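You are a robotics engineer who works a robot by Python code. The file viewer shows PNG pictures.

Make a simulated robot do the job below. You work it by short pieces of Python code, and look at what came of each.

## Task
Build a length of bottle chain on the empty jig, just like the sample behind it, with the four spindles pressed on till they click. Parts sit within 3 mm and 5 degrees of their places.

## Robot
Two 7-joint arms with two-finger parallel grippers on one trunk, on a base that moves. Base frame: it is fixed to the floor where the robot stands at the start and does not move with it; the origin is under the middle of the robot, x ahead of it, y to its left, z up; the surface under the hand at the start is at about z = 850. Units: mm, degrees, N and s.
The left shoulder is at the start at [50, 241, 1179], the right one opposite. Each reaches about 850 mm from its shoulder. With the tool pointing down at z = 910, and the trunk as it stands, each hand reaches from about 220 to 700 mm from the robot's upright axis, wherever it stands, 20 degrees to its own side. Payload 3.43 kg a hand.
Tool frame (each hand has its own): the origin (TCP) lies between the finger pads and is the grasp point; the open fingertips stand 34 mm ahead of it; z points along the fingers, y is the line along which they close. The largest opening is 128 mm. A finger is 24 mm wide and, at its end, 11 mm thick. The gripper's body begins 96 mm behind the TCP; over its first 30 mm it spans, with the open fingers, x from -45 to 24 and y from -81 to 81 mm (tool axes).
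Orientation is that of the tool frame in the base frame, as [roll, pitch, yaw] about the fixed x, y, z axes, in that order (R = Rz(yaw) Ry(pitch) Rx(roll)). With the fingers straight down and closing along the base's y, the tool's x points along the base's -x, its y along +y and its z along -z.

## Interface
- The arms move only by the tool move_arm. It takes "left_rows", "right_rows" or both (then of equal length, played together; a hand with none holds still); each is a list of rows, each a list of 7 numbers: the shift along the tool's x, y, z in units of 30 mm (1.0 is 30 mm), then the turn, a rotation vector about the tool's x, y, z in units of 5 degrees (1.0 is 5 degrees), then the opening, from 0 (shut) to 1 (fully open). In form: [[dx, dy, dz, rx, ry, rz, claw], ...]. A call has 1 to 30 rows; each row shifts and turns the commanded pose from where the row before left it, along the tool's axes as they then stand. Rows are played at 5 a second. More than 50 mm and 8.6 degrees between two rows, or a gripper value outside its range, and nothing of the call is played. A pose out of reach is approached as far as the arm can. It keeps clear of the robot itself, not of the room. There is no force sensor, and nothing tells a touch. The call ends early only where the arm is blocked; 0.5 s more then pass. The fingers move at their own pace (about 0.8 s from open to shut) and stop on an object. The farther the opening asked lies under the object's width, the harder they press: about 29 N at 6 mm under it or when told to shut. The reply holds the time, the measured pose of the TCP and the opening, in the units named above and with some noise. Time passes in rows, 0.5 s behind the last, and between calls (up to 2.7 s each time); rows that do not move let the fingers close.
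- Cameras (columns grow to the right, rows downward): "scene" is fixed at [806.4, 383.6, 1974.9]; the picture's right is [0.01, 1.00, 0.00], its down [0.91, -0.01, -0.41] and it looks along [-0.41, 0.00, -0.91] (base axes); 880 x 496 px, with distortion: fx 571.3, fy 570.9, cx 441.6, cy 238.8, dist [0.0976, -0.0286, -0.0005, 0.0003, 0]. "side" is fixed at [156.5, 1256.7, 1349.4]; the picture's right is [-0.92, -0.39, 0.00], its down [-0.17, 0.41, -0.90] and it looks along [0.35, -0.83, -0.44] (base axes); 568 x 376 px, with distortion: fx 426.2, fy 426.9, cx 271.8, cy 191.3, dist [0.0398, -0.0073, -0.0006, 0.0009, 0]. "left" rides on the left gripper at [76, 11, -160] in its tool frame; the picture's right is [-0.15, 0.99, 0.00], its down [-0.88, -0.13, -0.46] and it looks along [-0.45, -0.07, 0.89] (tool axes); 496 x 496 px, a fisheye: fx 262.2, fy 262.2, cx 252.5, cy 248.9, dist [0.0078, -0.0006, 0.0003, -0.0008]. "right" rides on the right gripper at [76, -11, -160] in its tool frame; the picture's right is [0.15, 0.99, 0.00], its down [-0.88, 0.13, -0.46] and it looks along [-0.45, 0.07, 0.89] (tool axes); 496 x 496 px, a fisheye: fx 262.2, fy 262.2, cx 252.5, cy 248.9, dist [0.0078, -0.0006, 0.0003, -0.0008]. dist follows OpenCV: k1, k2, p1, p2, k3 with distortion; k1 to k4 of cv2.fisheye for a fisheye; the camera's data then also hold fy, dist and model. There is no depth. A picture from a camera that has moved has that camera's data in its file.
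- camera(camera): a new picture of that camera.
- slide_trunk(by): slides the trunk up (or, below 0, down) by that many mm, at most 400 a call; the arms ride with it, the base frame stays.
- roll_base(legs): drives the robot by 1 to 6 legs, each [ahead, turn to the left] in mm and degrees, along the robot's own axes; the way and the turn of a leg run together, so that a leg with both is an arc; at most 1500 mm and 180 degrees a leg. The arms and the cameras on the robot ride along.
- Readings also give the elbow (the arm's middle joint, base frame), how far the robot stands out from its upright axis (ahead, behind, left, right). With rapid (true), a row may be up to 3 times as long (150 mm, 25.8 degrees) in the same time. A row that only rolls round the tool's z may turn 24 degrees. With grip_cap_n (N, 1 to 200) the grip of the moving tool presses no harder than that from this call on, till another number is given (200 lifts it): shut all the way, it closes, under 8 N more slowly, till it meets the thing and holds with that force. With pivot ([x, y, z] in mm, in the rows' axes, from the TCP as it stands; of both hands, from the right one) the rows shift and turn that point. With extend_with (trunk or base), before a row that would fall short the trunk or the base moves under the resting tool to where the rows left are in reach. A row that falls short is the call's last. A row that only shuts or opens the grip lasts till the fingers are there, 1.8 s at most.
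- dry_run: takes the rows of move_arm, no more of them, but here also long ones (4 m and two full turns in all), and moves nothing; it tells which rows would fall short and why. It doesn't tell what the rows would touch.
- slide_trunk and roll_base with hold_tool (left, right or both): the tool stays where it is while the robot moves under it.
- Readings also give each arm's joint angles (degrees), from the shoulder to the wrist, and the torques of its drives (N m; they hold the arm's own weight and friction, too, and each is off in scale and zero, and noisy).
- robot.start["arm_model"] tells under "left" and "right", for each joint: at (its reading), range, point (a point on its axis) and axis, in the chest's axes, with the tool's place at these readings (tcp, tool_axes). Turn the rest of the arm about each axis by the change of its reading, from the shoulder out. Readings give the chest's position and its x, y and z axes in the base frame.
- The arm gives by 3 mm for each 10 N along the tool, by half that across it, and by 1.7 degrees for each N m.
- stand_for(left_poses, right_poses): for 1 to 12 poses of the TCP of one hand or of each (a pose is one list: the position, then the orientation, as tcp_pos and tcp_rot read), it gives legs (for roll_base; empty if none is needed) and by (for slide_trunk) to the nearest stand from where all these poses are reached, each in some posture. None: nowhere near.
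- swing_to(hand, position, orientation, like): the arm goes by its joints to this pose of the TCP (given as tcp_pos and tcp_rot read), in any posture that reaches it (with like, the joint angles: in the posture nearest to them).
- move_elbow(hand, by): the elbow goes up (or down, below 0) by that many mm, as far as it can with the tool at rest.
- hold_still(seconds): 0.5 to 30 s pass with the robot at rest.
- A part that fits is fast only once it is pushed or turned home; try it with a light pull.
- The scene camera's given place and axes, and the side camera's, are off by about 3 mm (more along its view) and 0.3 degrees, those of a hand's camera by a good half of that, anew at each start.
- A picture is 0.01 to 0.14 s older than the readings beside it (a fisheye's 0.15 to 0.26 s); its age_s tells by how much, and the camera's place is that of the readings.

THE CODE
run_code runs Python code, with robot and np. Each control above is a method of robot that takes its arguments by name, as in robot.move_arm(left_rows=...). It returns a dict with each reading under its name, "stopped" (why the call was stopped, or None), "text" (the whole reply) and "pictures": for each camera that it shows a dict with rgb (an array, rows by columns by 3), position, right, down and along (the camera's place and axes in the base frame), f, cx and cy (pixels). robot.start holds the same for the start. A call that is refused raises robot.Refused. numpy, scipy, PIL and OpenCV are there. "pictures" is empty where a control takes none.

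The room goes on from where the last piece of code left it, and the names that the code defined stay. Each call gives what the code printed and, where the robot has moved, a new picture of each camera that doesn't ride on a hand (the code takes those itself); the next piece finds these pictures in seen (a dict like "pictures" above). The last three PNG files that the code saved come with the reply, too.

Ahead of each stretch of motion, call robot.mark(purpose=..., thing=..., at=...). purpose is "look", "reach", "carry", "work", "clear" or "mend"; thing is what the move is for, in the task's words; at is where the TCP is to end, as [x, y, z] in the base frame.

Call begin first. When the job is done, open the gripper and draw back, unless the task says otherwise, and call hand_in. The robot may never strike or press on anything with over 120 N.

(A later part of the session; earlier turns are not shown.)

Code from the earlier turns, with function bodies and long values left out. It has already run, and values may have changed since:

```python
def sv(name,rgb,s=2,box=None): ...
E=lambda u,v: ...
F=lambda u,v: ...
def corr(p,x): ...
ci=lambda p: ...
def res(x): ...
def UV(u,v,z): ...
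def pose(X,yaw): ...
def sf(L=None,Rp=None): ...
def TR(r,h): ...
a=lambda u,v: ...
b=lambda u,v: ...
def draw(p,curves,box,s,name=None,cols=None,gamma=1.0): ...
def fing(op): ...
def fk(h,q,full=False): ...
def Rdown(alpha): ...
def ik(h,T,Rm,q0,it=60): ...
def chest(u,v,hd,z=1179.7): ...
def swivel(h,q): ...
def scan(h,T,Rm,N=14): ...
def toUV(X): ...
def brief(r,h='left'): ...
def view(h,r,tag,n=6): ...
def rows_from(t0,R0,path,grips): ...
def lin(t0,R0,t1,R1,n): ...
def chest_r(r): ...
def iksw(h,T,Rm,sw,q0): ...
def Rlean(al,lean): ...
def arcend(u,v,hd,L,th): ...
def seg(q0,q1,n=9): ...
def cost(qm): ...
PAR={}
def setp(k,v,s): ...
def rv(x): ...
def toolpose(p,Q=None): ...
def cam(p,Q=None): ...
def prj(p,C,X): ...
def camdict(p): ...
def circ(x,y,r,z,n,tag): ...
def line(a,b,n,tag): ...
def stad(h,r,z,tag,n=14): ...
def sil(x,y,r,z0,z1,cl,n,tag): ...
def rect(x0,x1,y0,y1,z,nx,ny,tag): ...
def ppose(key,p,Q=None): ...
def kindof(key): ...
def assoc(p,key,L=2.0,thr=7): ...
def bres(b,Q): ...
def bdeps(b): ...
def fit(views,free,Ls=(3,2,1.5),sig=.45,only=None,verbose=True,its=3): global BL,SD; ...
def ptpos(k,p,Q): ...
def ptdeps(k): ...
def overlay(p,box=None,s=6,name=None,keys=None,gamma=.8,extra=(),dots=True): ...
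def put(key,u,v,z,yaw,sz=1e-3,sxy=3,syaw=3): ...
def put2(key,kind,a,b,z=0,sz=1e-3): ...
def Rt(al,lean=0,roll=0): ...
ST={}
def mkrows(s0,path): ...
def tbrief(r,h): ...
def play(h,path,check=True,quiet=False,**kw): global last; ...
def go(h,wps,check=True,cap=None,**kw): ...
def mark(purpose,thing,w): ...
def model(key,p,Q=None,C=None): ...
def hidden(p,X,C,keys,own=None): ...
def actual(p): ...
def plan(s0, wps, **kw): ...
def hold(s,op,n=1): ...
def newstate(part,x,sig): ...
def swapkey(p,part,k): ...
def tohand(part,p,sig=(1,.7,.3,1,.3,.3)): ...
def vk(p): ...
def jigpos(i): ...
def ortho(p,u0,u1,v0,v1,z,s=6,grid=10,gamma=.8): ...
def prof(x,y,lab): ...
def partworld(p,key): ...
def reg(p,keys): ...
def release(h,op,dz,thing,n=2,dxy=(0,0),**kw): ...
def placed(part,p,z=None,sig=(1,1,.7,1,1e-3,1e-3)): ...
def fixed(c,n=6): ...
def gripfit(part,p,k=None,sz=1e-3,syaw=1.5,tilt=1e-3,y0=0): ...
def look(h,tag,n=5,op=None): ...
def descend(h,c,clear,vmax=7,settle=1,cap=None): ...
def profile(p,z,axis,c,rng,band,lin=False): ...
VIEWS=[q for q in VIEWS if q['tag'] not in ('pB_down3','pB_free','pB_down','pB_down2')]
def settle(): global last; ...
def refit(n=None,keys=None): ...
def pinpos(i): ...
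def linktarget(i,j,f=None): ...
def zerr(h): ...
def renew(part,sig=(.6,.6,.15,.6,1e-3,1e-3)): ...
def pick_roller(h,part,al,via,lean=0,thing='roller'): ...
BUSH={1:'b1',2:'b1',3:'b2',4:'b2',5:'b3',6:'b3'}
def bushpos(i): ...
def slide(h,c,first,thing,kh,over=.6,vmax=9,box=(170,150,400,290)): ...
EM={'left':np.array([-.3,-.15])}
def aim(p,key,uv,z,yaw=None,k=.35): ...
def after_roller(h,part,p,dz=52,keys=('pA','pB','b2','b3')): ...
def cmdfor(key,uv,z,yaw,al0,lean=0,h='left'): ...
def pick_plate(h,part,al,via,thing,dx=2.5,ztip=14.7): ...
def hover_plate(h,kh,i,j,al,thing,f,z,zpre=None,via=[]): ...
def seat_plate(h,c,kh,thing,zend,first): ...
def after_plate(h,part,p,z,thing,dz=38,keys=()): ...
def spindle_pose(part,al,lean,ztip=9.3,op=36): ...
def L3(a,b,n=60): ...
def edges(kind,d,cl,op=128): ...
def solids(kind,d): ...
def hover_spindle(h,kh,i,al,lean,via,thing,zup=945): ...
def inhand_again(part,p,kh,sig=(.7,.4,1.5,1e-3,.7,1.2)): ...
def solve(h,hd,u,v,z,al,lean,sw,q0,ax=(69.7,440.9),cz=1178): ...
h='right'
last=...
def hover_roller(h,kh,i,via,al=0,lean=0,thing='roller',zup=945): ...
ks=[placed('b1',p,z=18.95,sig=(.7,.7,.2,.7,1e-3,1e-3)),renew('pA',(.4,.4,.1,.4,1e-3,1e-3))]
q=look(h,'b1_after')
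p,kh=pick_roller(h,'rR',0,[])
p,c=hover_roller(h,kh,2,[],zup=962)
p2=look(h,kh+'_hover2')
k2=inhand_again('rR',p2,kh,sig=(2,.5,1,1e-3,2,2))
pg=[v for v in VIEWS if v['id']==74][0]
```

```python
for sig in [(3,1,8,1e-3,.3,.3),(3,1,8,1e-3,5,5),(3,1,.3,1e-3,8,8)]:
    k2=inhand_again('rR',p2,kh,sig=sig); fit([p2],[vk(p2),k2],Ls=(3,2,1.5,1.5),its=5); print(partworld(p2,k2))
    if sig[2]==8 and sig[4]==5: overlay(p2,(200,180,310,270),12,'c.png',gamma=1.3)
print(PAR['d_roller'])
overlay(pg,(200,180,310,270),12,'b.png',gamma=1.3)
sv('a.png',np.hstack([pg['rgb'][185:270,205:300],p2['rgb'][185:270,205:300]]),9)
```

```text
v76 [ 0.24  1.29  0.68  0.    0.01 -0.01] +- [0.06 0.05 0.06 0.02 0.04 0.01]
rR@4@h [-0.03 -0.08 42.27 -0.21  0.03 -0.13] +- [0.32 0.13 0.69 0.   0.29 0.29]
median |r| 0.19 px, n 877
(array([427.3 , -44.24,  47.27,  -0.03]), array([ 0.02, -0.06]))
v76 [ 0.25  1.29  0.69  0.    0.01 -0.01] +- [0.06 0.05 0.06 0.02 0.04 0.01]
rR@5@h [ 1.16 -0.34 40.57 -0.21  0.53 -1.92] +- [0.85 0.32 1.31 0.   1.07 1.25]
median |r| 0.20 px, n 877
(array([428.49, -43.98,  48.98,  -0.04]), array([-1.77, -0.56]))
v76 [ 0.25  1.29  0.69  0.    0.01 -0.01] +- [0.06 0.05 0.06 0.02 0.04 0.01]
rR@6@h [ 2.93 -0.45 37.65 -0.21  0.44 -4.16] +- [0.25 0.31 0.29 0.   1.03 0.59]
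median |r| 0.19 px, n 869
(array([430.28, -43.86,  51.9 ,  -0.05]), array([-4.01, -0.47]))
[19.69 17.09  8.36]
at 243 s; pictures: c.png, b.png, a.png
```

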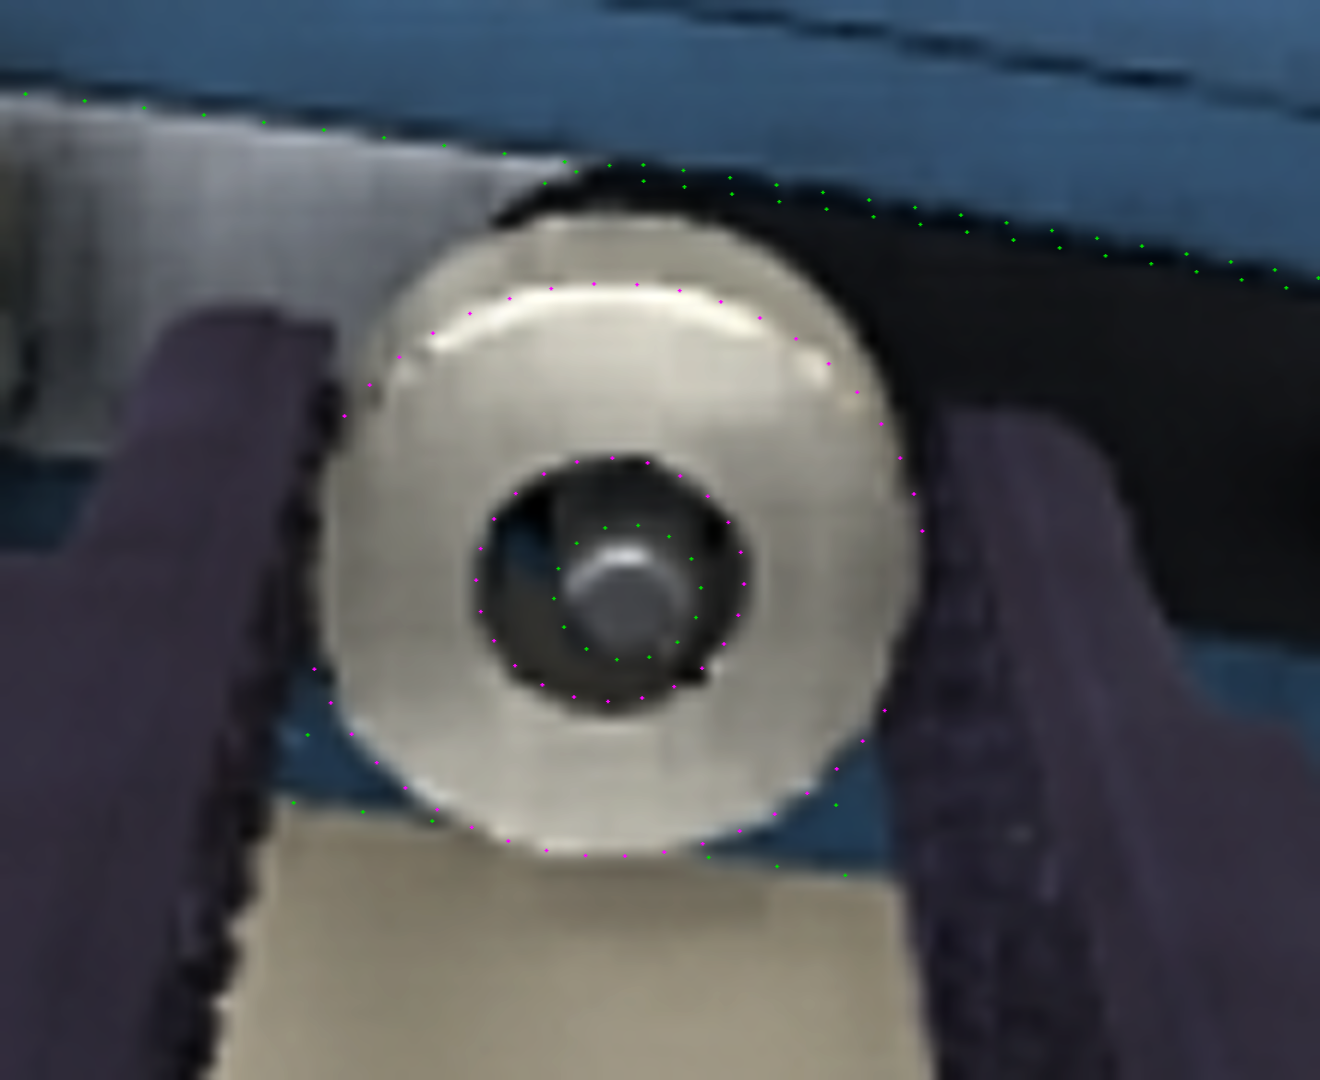

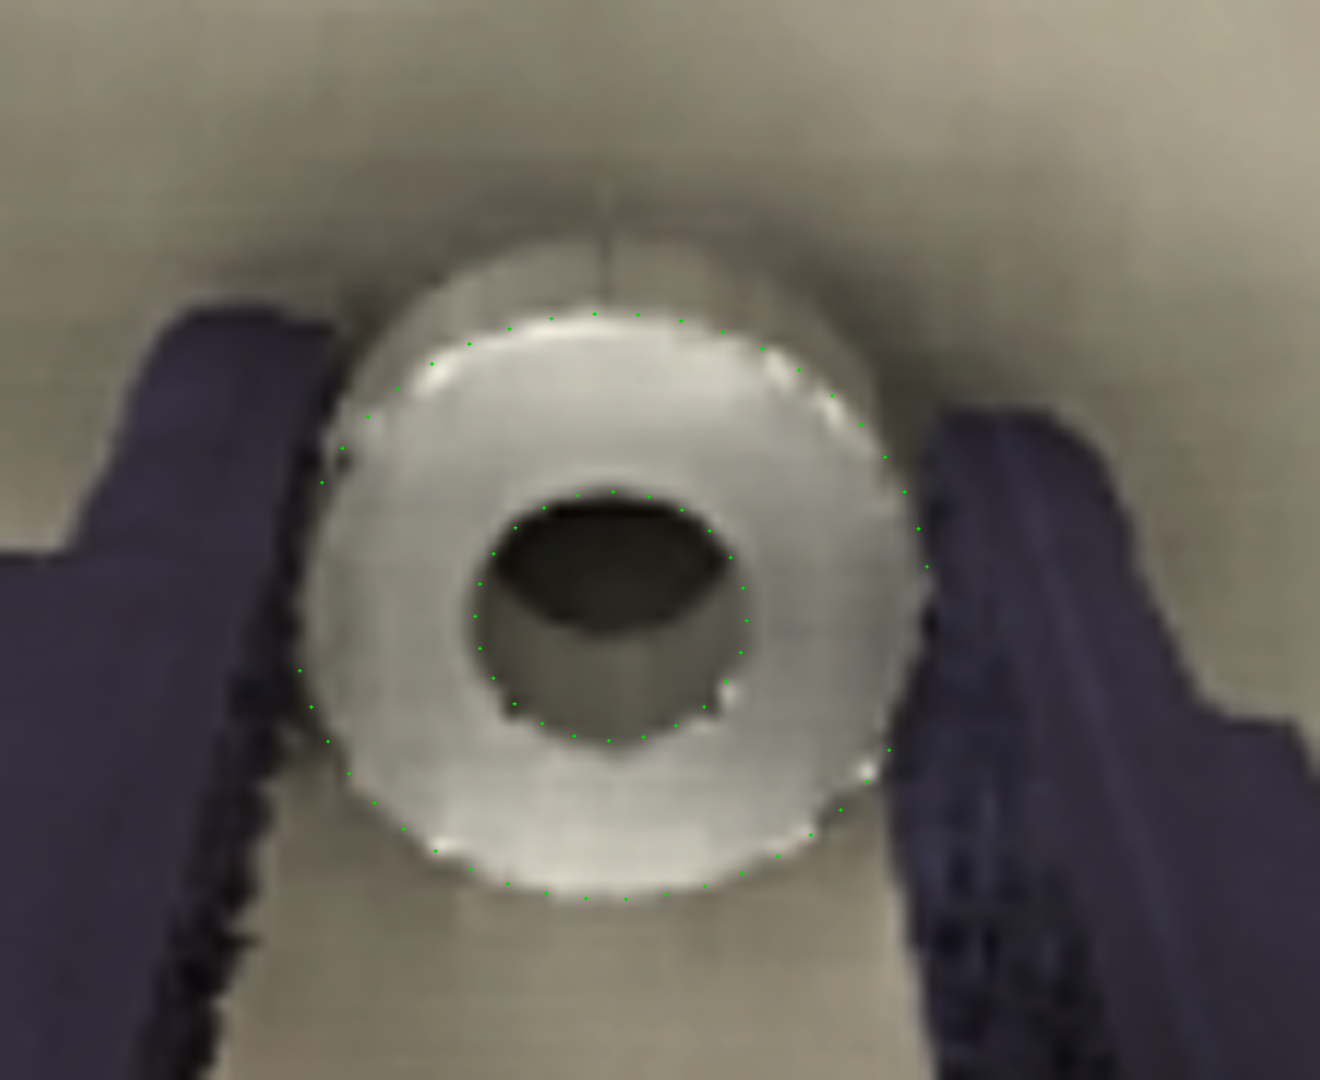

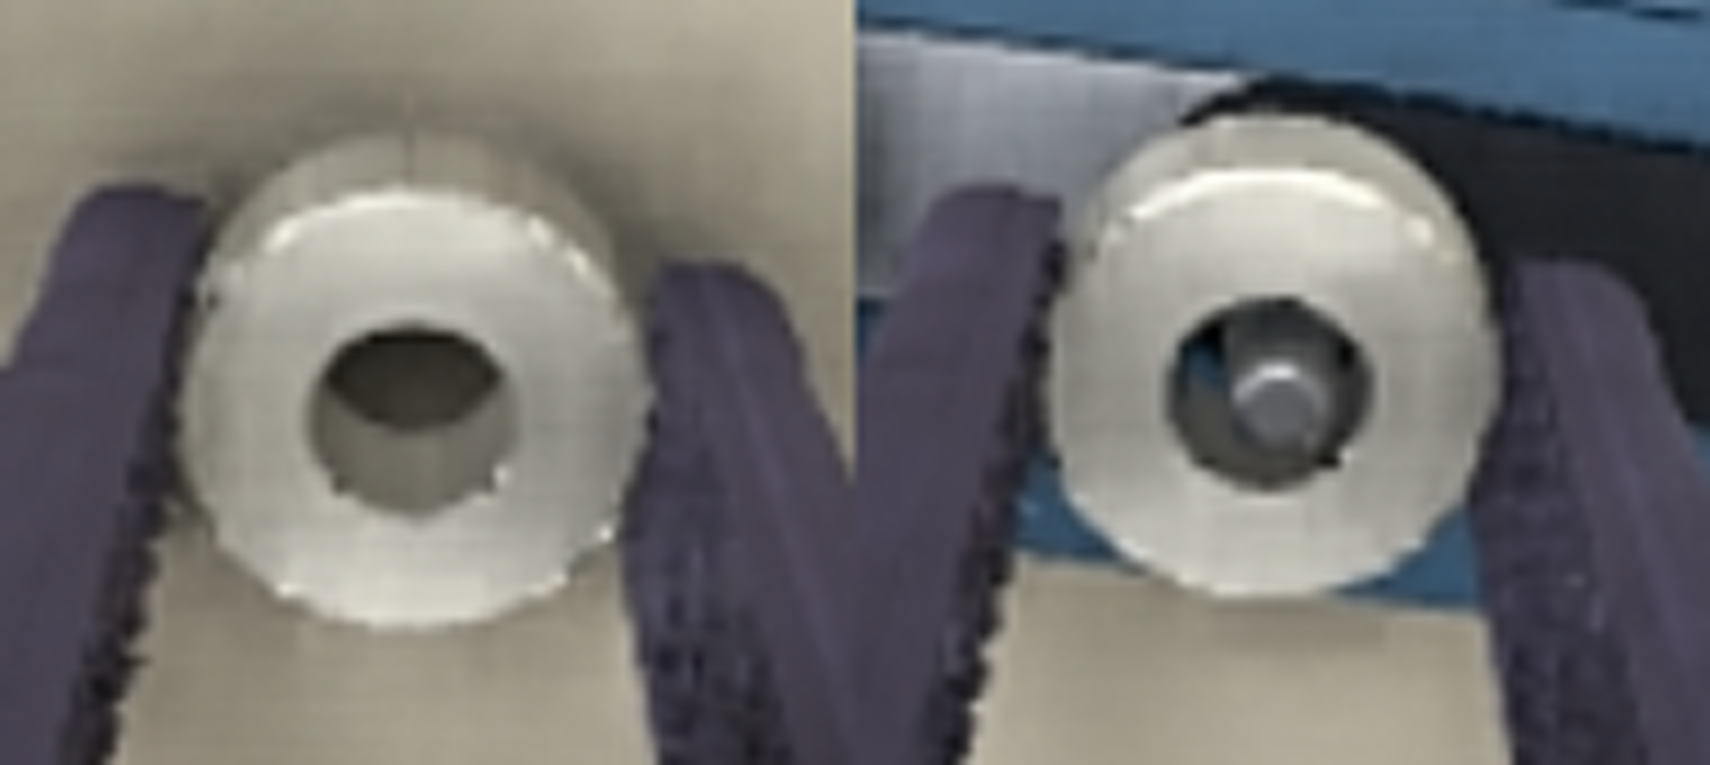

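```python
VIEWS.remove(p) if False else None
VIEWS[:]=[v for v in VIEWS if v['id']!=75]
kh=inhand_again('rR',p2,'rR@2@h',sig=(.4,.4,8,1e-3,.3,.3)); PAR[kh][:2]=[-.4,0]; setp(kh,PAR[kh],(.4,.4,8,1e-3,.3,.3))
fit([p2],[vk(p2),kh],Ls=(3,2,1.5,1.5),its=5); setp(kh,PAR[kh].copy(),(1,.5,2,1e-3,.3,.3))
EM['right']=np.array([.5,-.25])
c=aim(p2,kh,bushpos(2),23.6,k=.6)
p,ok=slide(h,c,7,'roller',kh,box=(140,150,370,290))
```

```text
v76 [ 0.24  1.29  0.68  0.    0.01 -0.01] +- [0.06 0.05 0.06 0.02 0.04 0.01]
rR@7@h [-0.24 -0.01 42.72 -0.21  0.03 -0.05] +- [0.25 0.12 0.55 0.   0.29 0.27]
median |r| 0.20 px, n 880
part [427.09 -44.3   46.82  -0.03] tilt [ 0.1  -0.05] target [427.79 -45.45] None shift [  0.7   -1.15 -23.22   0.  ]
blended shift [ 0.48 -0.94]
right t=244.1 uvz [427.82 -46.58 930.  ] err [-0.14 -1.02 -1.66] al 0.22 tilt [-0.1 -0. ] open 37.9 q [111, 111, -107, 113, -96, 96, 13] chest z 1177.9 stopped None
right t=245.3 uvz [427.51 -45.31 915.4 ] err [-0.45  0.25  0.57] al 0.22 tilt [-0.1 -0. ] open 37.9 q [110, 111, -109, 113, -96, 92, 13] chest z 1177.9 stopped None
v77 [ 0.74 -0.49  0.84  0.04  0.09 -0.08] +- [0.04 0.04 0.06 0.02 0.04 0.01]
rR@7@h [-0.13 -0.12 42.52 -0.21  0.02 -0.03] +- [0.29 0.14 0.62 0.   0.29 0.29]
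median |r| 0.20 px, n 769
OK (array([428.01, -45.67,  24.48,  -0.03]), array([ 0.12, -0.04])) [ 0.29 -0.24  1.41  0.17]
at 245 s; pictures: scene, side, c.png
```

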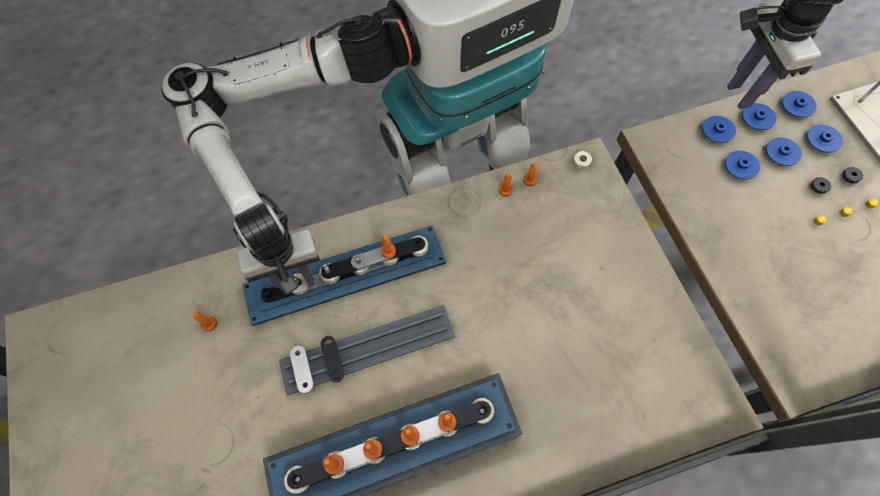

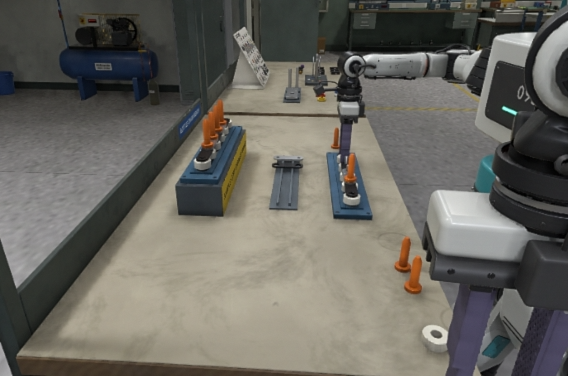

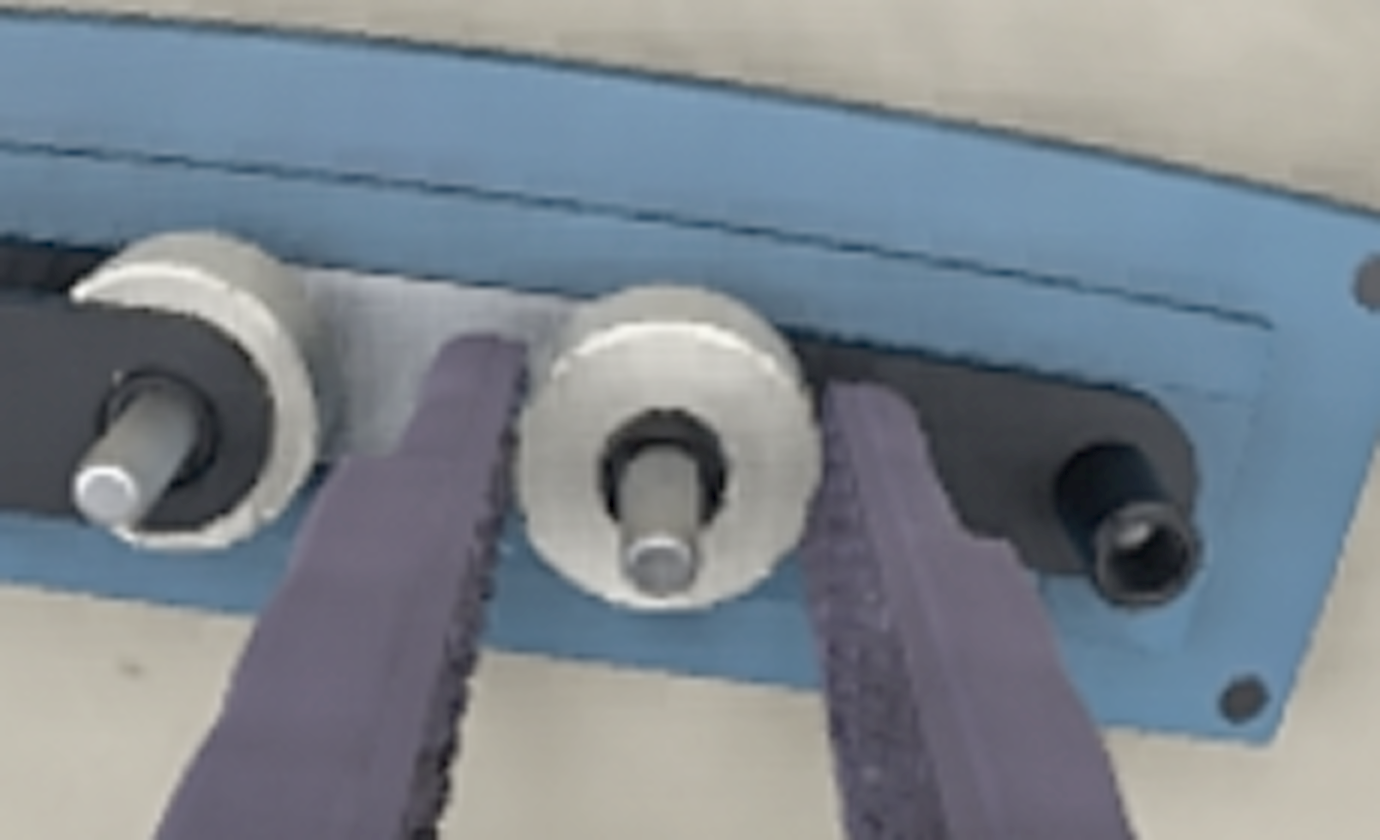

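```python
def after_roller(h,part,p,dz=52,keys=('pA','pB','b2','b3')):
    ks=[placed(part,p,z=23.7,sig=(1,1,.6,1e-3,1e-3,1e-3))]+[renew(q,(.4,.4,.1,.4,1e-3,1e-3)) for q in keys]
    r=release(h,54,dz,'roller')
    q=look(h,part+'_after'); fit([q],[vk(q)]+ks,Ls=(3,2,1.5)); overlay(q,(130,135,420,280),5,'a.png',gamma=.65); return q
q=after_roller(h,'rR',p,dz=52,keys=('pA','b1'))
p,kh=pick_roller(h,'r1',90,[[520,130,990,25,0,58],[440,480,985,70,0,58]])
print(partworld(p,kh))
```

```text
right t=247.4 uvz [427.86 -44.27 966.  ] err [-0.1   1.29 -0.83] al 0.22 tilt [ 0. -0.] open 54.0 q [112, 110, -101, 113, -93, 102, 14] chest z 1176.6 stopped None
v78 [ 0.07 -0.91  1.06  0.03  0.01 -0.07] +- [0.07 0.07 0.07 0.02 0.04 0.01]
rR@8 [427.78 -45.82  24.05  -0.03   0.     0.  ] +- [0.19 0.11 0.48 0.   0.   0.  ]
pA@11 [427.   -13.56  14.1   90.02   0.     0.  ] +- [0.12 0.11 0.1  0.25 0.   0.  ]
b1@4 [427.53 -77.23  19.02 -90.38   0.     0.  ] +- [0.09 0.11 0.1  0.16 0.   0.  ]
median |r| 0.12 px, n 1048
rows 23
right t=253.6 uvz [337.92 627.95 884.9 ] err [ 0.27 -0.1  -1.45] al 90.12 tilt [-0.1 -0. ] open 37.9 q [94, -14, -103, 91, -86, 76, 24] chest z 1176.6 stopped None
Traceback (most recent call last):
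  File "code93", line 6, in <module>
    p,kh=pick_roller(h,'r1',90,[[520,130,990,25,0,58],[440,480,985,70,0,58]])
         ~~~~~~~~~~~^^^^^^^^^^^^^^^^^^^^^^^^^^^^^^^^^^^^^^^^^^^^^^^^^^^^^^^^^
  File "code46", line 11, in pick_roller
    p=look(h,part+'_grip'); k=gripfit(part,p,syaw=1e-3,sz=.1,tilt=1e-3)
                              ~~~~~~~^^^^^^^^^^^^^^^^^^^^^^^^^^^^^^^^^^
  File "code33", line 4, in gripfit
    k0=STATE[part]; p['skip']=[k0]; fit([p],[vk(p)],Ls=(3,2,1.5),verbose=False); p['skip']=[]
                                    ~~~^^^^^^^^^^^^^^^^^^^^^^^^^^^^^^^^^^^^^^^^
ValueError: need at least one array to concatenate
at 254 s; pictures: scene, side, a.png
```

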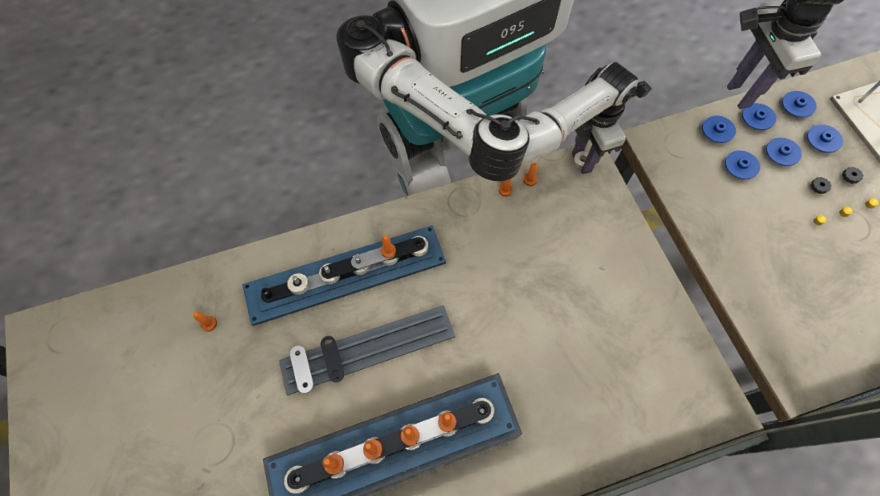

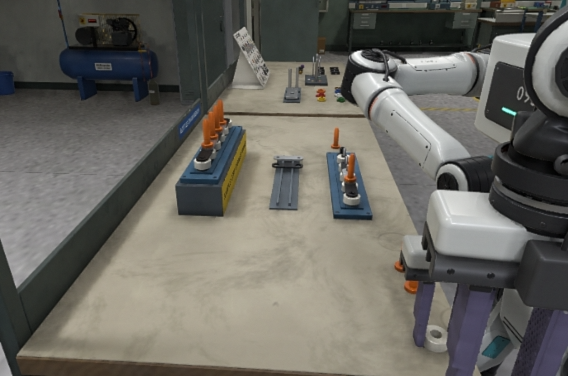

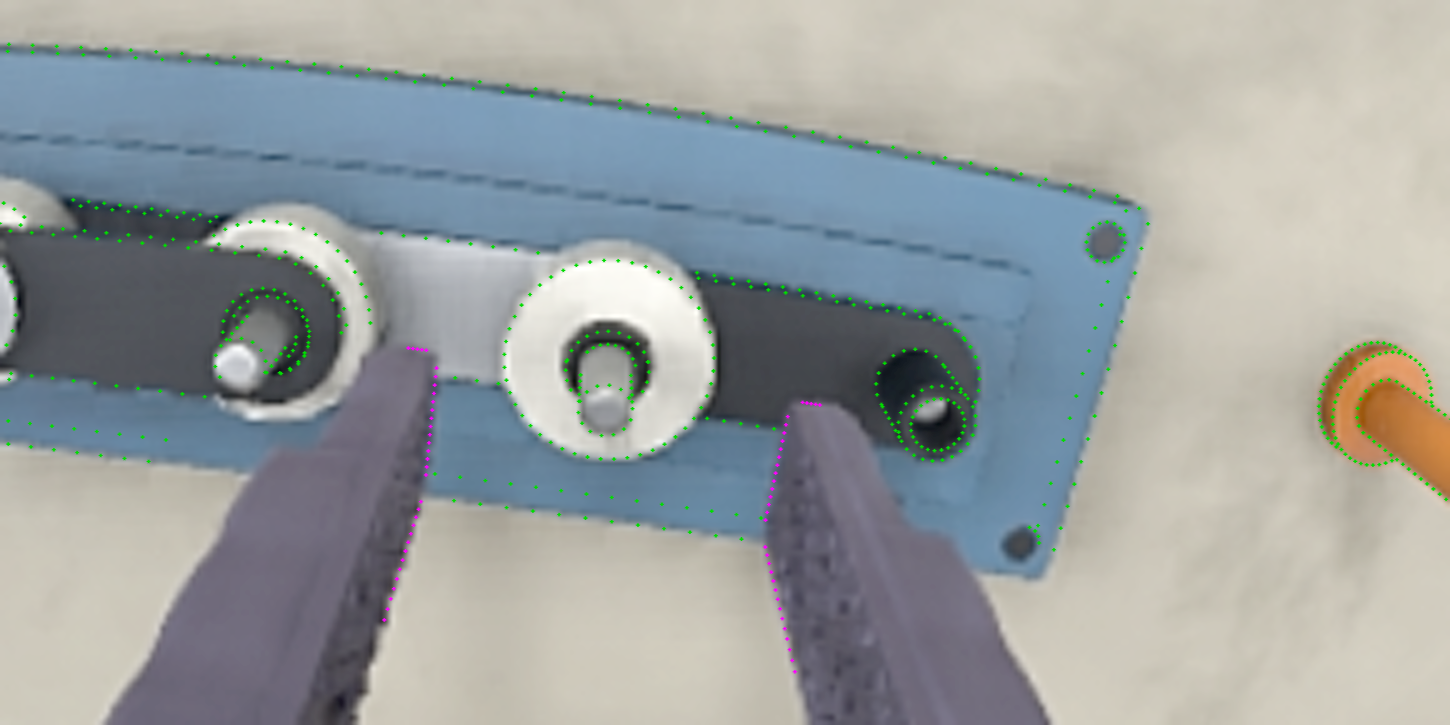

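```python
p=VIEWS[-1]; p['skip']=[]; print(p['id'],p['hand'])
k=newstate('r1',PAR['r1'],[1.5,1.5,.1,1e-3,1e-3,1e-3]); swapkey(p,'r1',k)
k=gripfit('r1',p,k=k); overlay(p,(190,180,330,300),6,'b.png'); kh=tohand('r1',p,sig=(1,.5,.5,1e-3,.3,.3))
```

```text
79 right
v79 [-0.04  0.05  0.42 -0.01 -0.   -0.  ] +- [0.56 0.56 0.43 0.1  0.1  0.1 ]
r1@1 [337.9  627.75  -0.01   0.     0.     0.  ] +- [0.56 0.58 0.1  0.   0.   0.  ]
median |r| 0.20 px, n 64
actual-cmd [ 0.23 -0.05 -1.03  0.13]
in hand r1@2@h [ -0.26   0.1   36.1  -90.13  -0.13   0.03]
at 254 s; pictures: b.png
```

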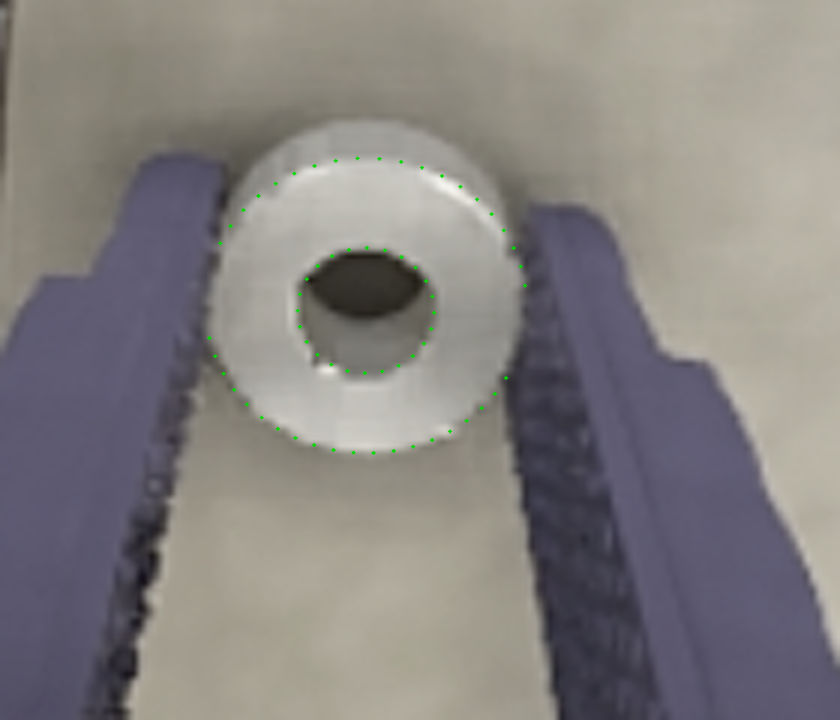

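```python
w=cmdfor(kh,bushpos(1),56,None,0,0,h=h); s=ST[h]; mark('carry','roller',w); up=s.copy(); up[2]=950
path=plan(s,[up,[440,480,975,70,0,0],[515,140,980,28,0,0],w+[0,0,32,0,0,0],w],rad=50,vmax=38,wmax=6.5,acc=9); print(len(path))
r=play(h,path); settle()
p=look(h,kh+'_hover'); k2=inhand_again('r1',p,kh,sig=(.4,.4,8,1e-3,.3,.3)); fit([p],[vk(p),k2],Ls=(3,2,1.5,1.5),its=5); print(actual(p),partworld(p,k2),bushpos(1))
overlay(p,(140,150,370,290),7,'c.png',gamma=.65)
```

```text
28
right t=259.7 uvz [ 426.95 -109.09  941.9 ] err [-0.14 -0.46  0.56] al 0.12 tilt [-0.2  0.1] open 37.9 q [112, 112, -104, 102, -96, 98, 1] chest z 1176.5 stopped None
v80 [ 0.13  0.53  0.05  0.03  0.05 -0.06] +- [0.07 0.06 0.09 0.03 0.05 0.01]
r1@3@h [ -0.35  -0.01  36.44 -90.13  -0.08  -0.08] +- [0.25 0.12 0.55 0.   0.29 0.27]
median |r| 0.20 px, n 761
[-0.17 -0.1   0.41  0.04] (array([ 426.45, -108.61,   56.07,  -90.1 ]), array([ 0.11, -0.09])) [ 427.33 -108.98]
at 260 s; pictures: scene, side, c.png
```

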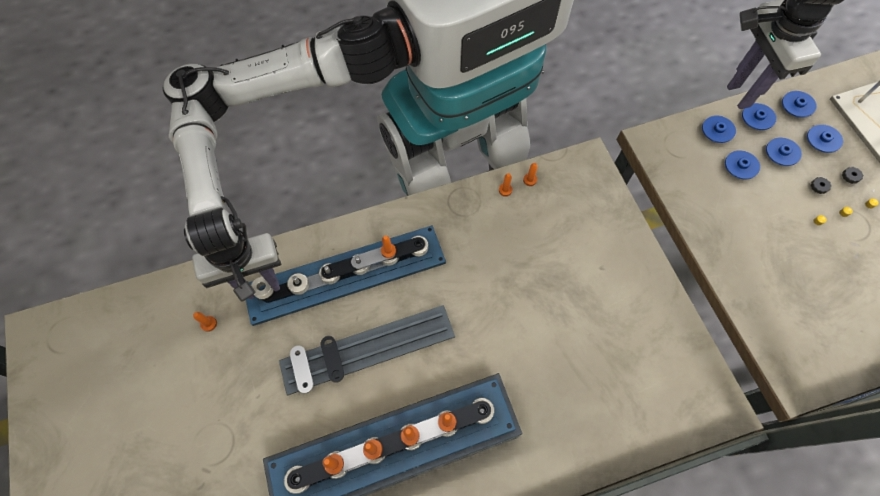

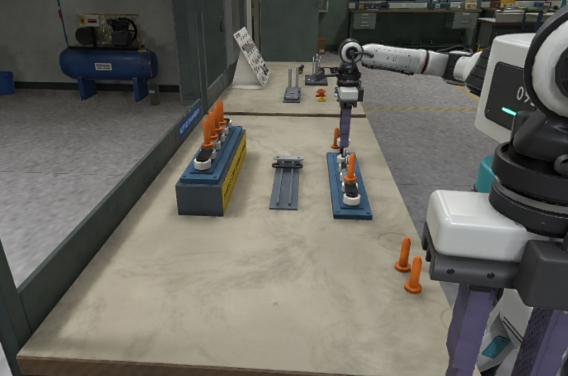

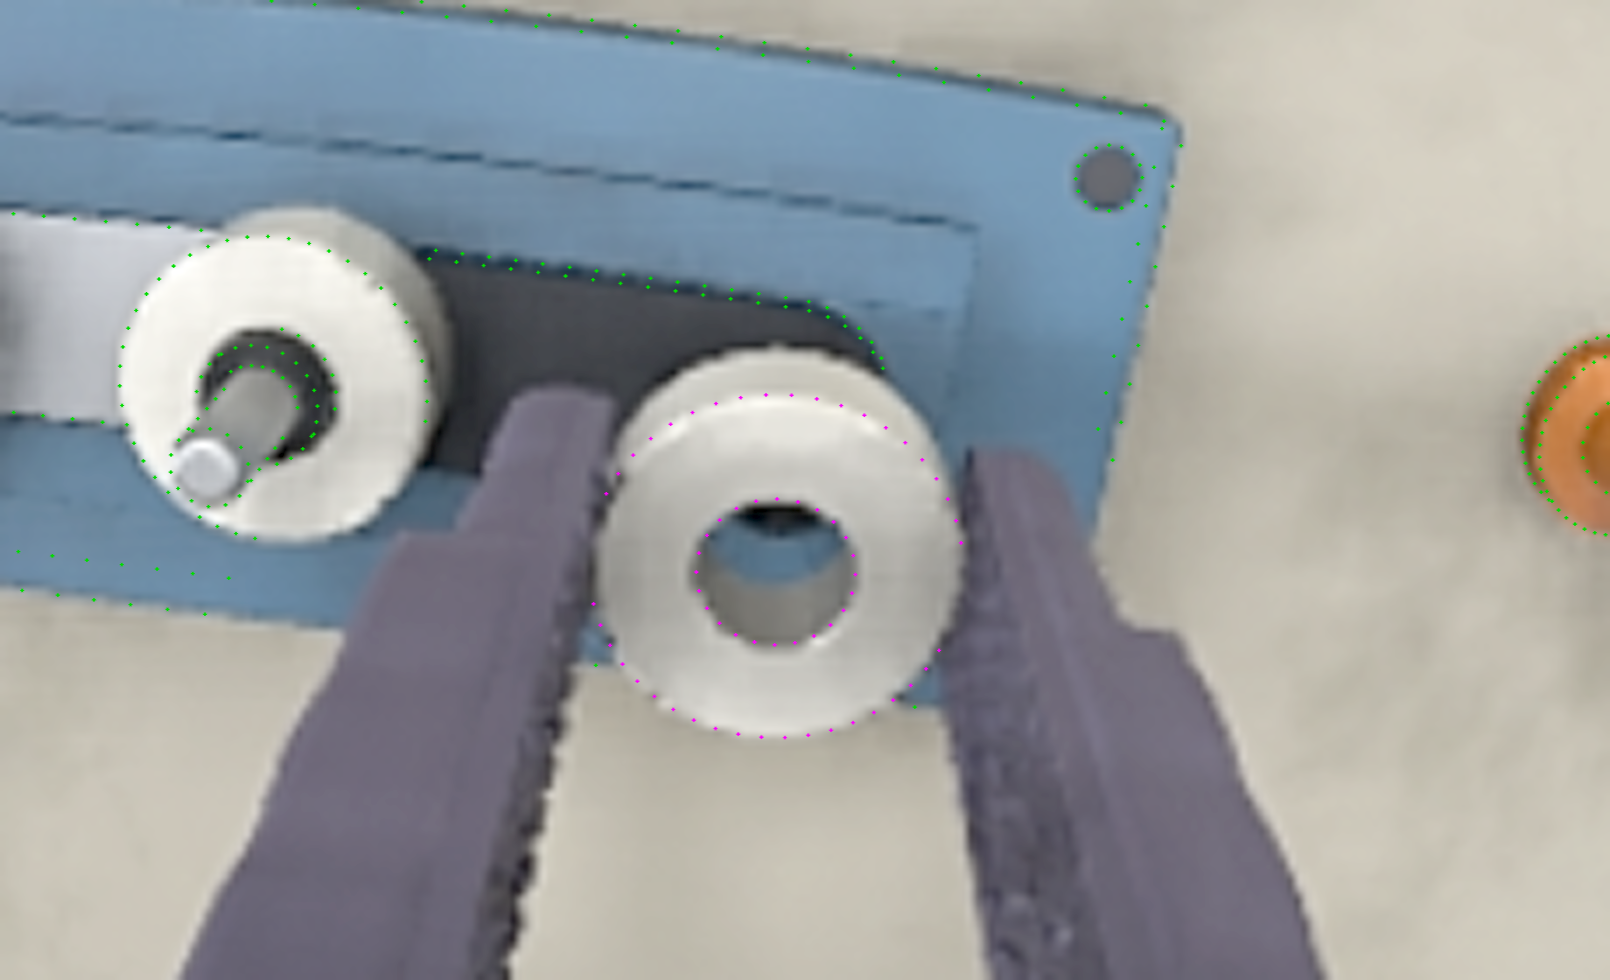

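```python
kh=k2; setp(kh,PAR[kh].copy(),(1,.5,.5,1e-3,.3,.3)); EM['right']=np.array([.3,-.2])
c=aim(p,kh,bushpos(1),23.6,k=.6)
p,ok=slide(h,c,15,'roller',kh,box=(140,150,370,290))
```

```text
part [ 426.45 -108.61   56.07  -90.1 ] tilt [ 0.11 -0.09] target [ 427.33 -108.98] None shift [  0.88  -0.37 -32.47   0.  ]
blended shift [ 0.69 -0.33]
right t=261.5 uvz [ 427.56 -108.24  927.6 ] err [-0.22  0.72  1.26] al 0.12 tilt [-0.2  0.1] open 37.9 q [111, 112, -106, 102, -97, 95, 1] chest z 1176.5 stopped None
right t=262.7 uvz [ 427.05 -109.12  908.9 ] err [-0.73 -0.16  0.64] al 0.12 tilt [-0.1  0.2] open 37.9 q [110, 112, -108, 102, -97, 92, 1] chest z 1176.6 stopped None
v81 [ 0.6  -0.12  2.54 -0.01  0.13 -0.14] +- [0.05 0.04 0.07 0.03 0.05 0.01]
r1@3@h [ -0.32   0.14  36.42 -90.13  -0.04  -0.08] +- [0.21 0.15 0.4  0.   0.29 0.28]
median |r| 0.20 px, n 657
OK (array([ 427.19, -109.27,   25.79,  -90.15]), array([ 0.13, -0.14])) [-0.13 -0.28  3.18 -0.02]
at 263 s; pictures: scene, side, c.png
```

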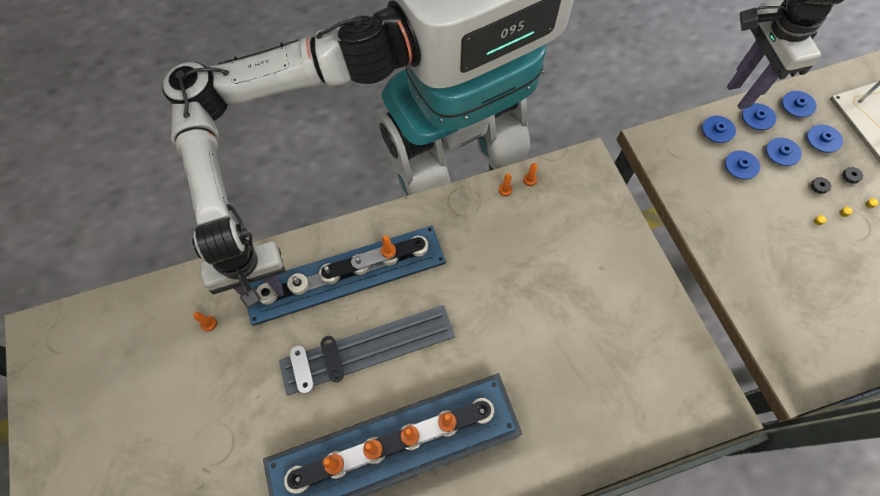

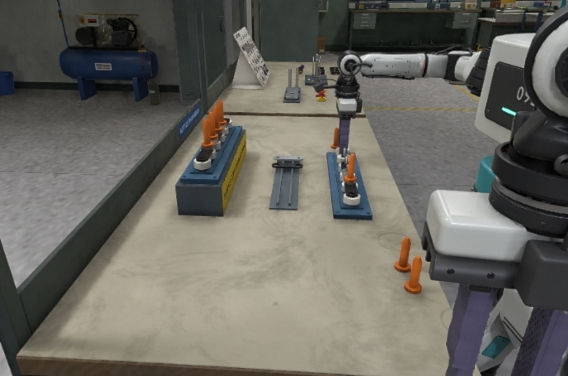

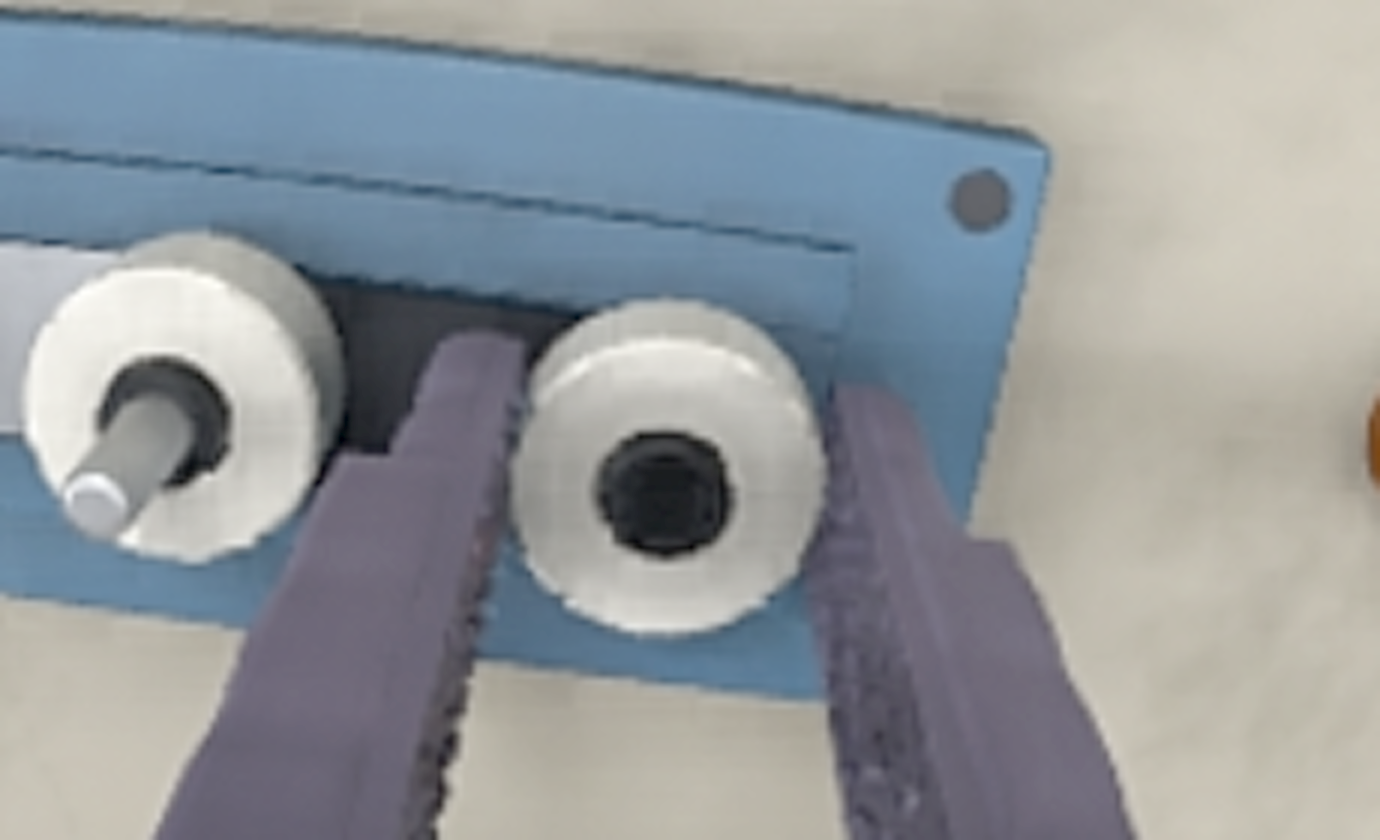

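```python
q=after_roller(h,'r1',p,dz=52,keys=('pA','b1'))
p,kh=pick_plate(h,'i1',0,[],'inner plate',ztip=16)
print(partworld(p,kh))
```

```text
right t=264.8 uvz [ 426.29 -108.24  959.7 ] err [-1.48  0.72 -0.56] al 0.12 tilt [-0.   0.2] open 53.9 q [113, 111, -102, 102, -96, 101, 1] chest z 1179.4 stopped None
v82 [ 0.21 -0.28  0.88 -0.07  0.04 -0.03] +- [0.09 0.07 0.09 0.03 0.05 0.01]
r1@4 [ 426.91 -109.03   23.88  -90.15    0.      0.  ] +- [0.19 0.11 0.48 0.   0.   0.  ]
pA@12 [427.03 -13.62  14.1   90.1    0.     0.  ] +- [0.12 0.16 0.1  0.21 0.   0.  ]
b1@5 [427.37 -77.39  19.04 -90.31   0.     0.  ] +- [0.11 0.13 0.1  0.19 0.   0.  ]
median |r| 0.20 px, n 893
rows 13
right t=268.3 uvz [595.47 -20.92 899.2 ] err [ 0.47 -0.08 -0.04] al -0.08 tilt [-0.1  0.1] open 28.0 q [102, 77, -112, 80, -85, 80, 13] chest z 1177.5 stopped None
median |r| 0.11 px, n 55
v83 [-0.26 -0.58  0.91 -0.02  0.01 -0.01] +- [0.15 0.18 0.39 0.1  0.1  0.09]
i1@1 [592.58 -21.52  15.38   0.02   0.04  -0.23] +- [0.19 0.17 0.28 0.18 0.48 0.39]
median |r| 0.11 px, n 108
actual-cmd [ 0.21 -0.66  0.87 -0.07]
fingertips over the table 16.87062593452788
in hand i1@2@h [-2.59  0.06 35.49  0.02 -0.02 -0.3 ]
(array([592.58, -21.52,  15.38,   0.02]), array([-0.23, -0.04]))
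at 268 s; pictures: scene, side, a.png, b.png
```

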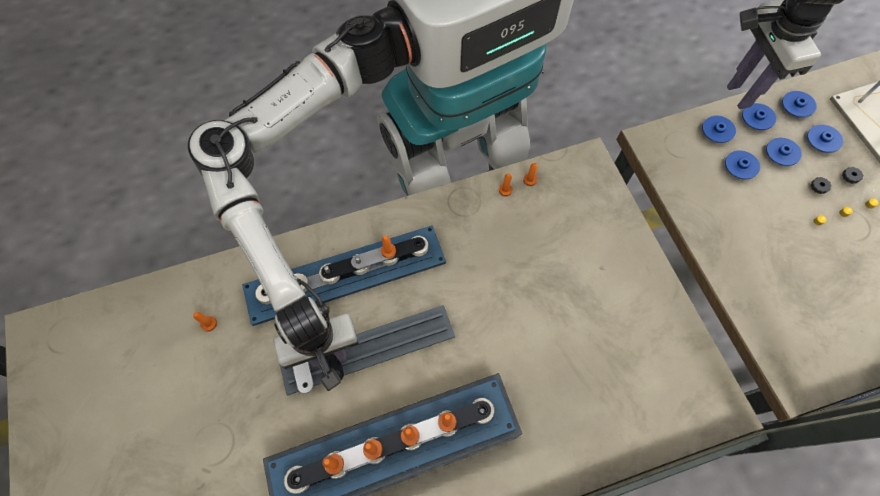

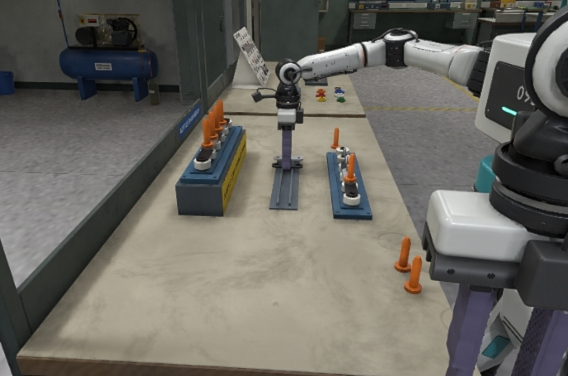

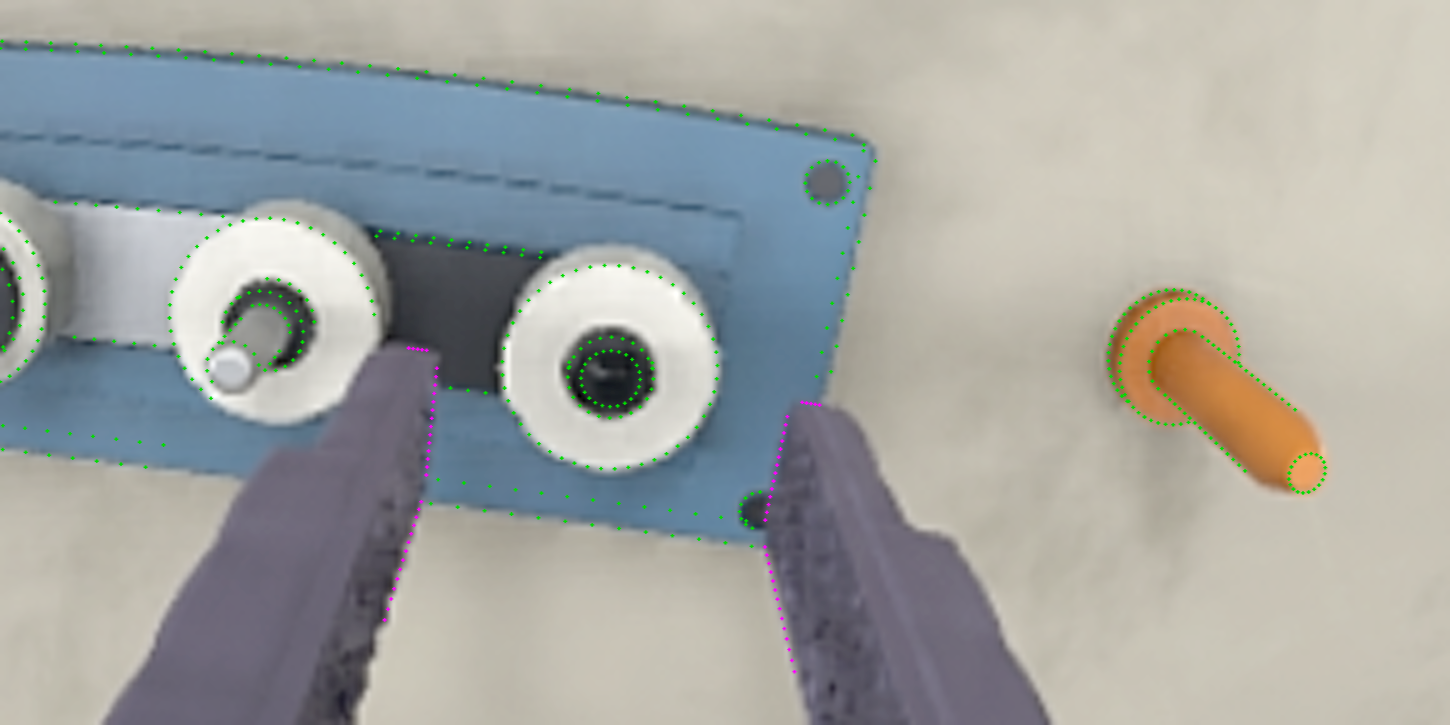

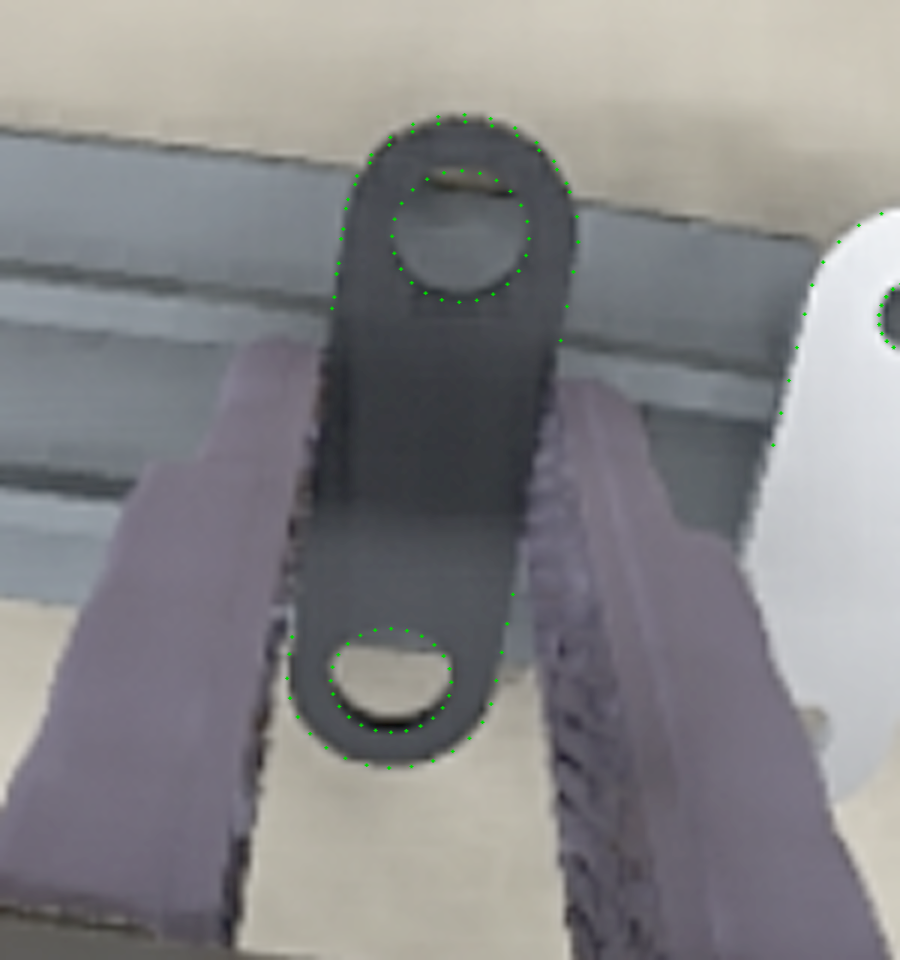

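```python
p=hover_plate(h,kh,1,2,90,'inner plate',bushpos,51.5,77)
print(partworld(p,kh),linktarget(1,2,bushpos))
```

```text
rows 23
right t=273.3 uvz [425.92 -75.6  936.4 ] err [-1.1  -1.    0.17] al 89.62 tilt [0.3 0.1] open 28.0 q [108, 112, -103, 109, -95, 96, -82] chest z 1177.0 stopped None
v84 [ 0.17  0.66  0.25 -0.1   0.04 -0.07] +- [0.07 0.09 0.14 0.07 0.05 0.02]
i1@2@h [-2.67  0.03 35.55 -0.05 -0.02 -0.25] +- [0.13 0.08 0.27 0.14 0.64 0.39]
median |r| 0.20 px, n 458
[-0.72 -0.3   0.73 -0.09]
(array([426.4 , -77.57,  52.17,  89.53]), array([-0.15, -0.25])) (array([427.37, -77.39]), np.float64(89.69389529201807))
at 274 s; pictures: scene, side, c.png
```

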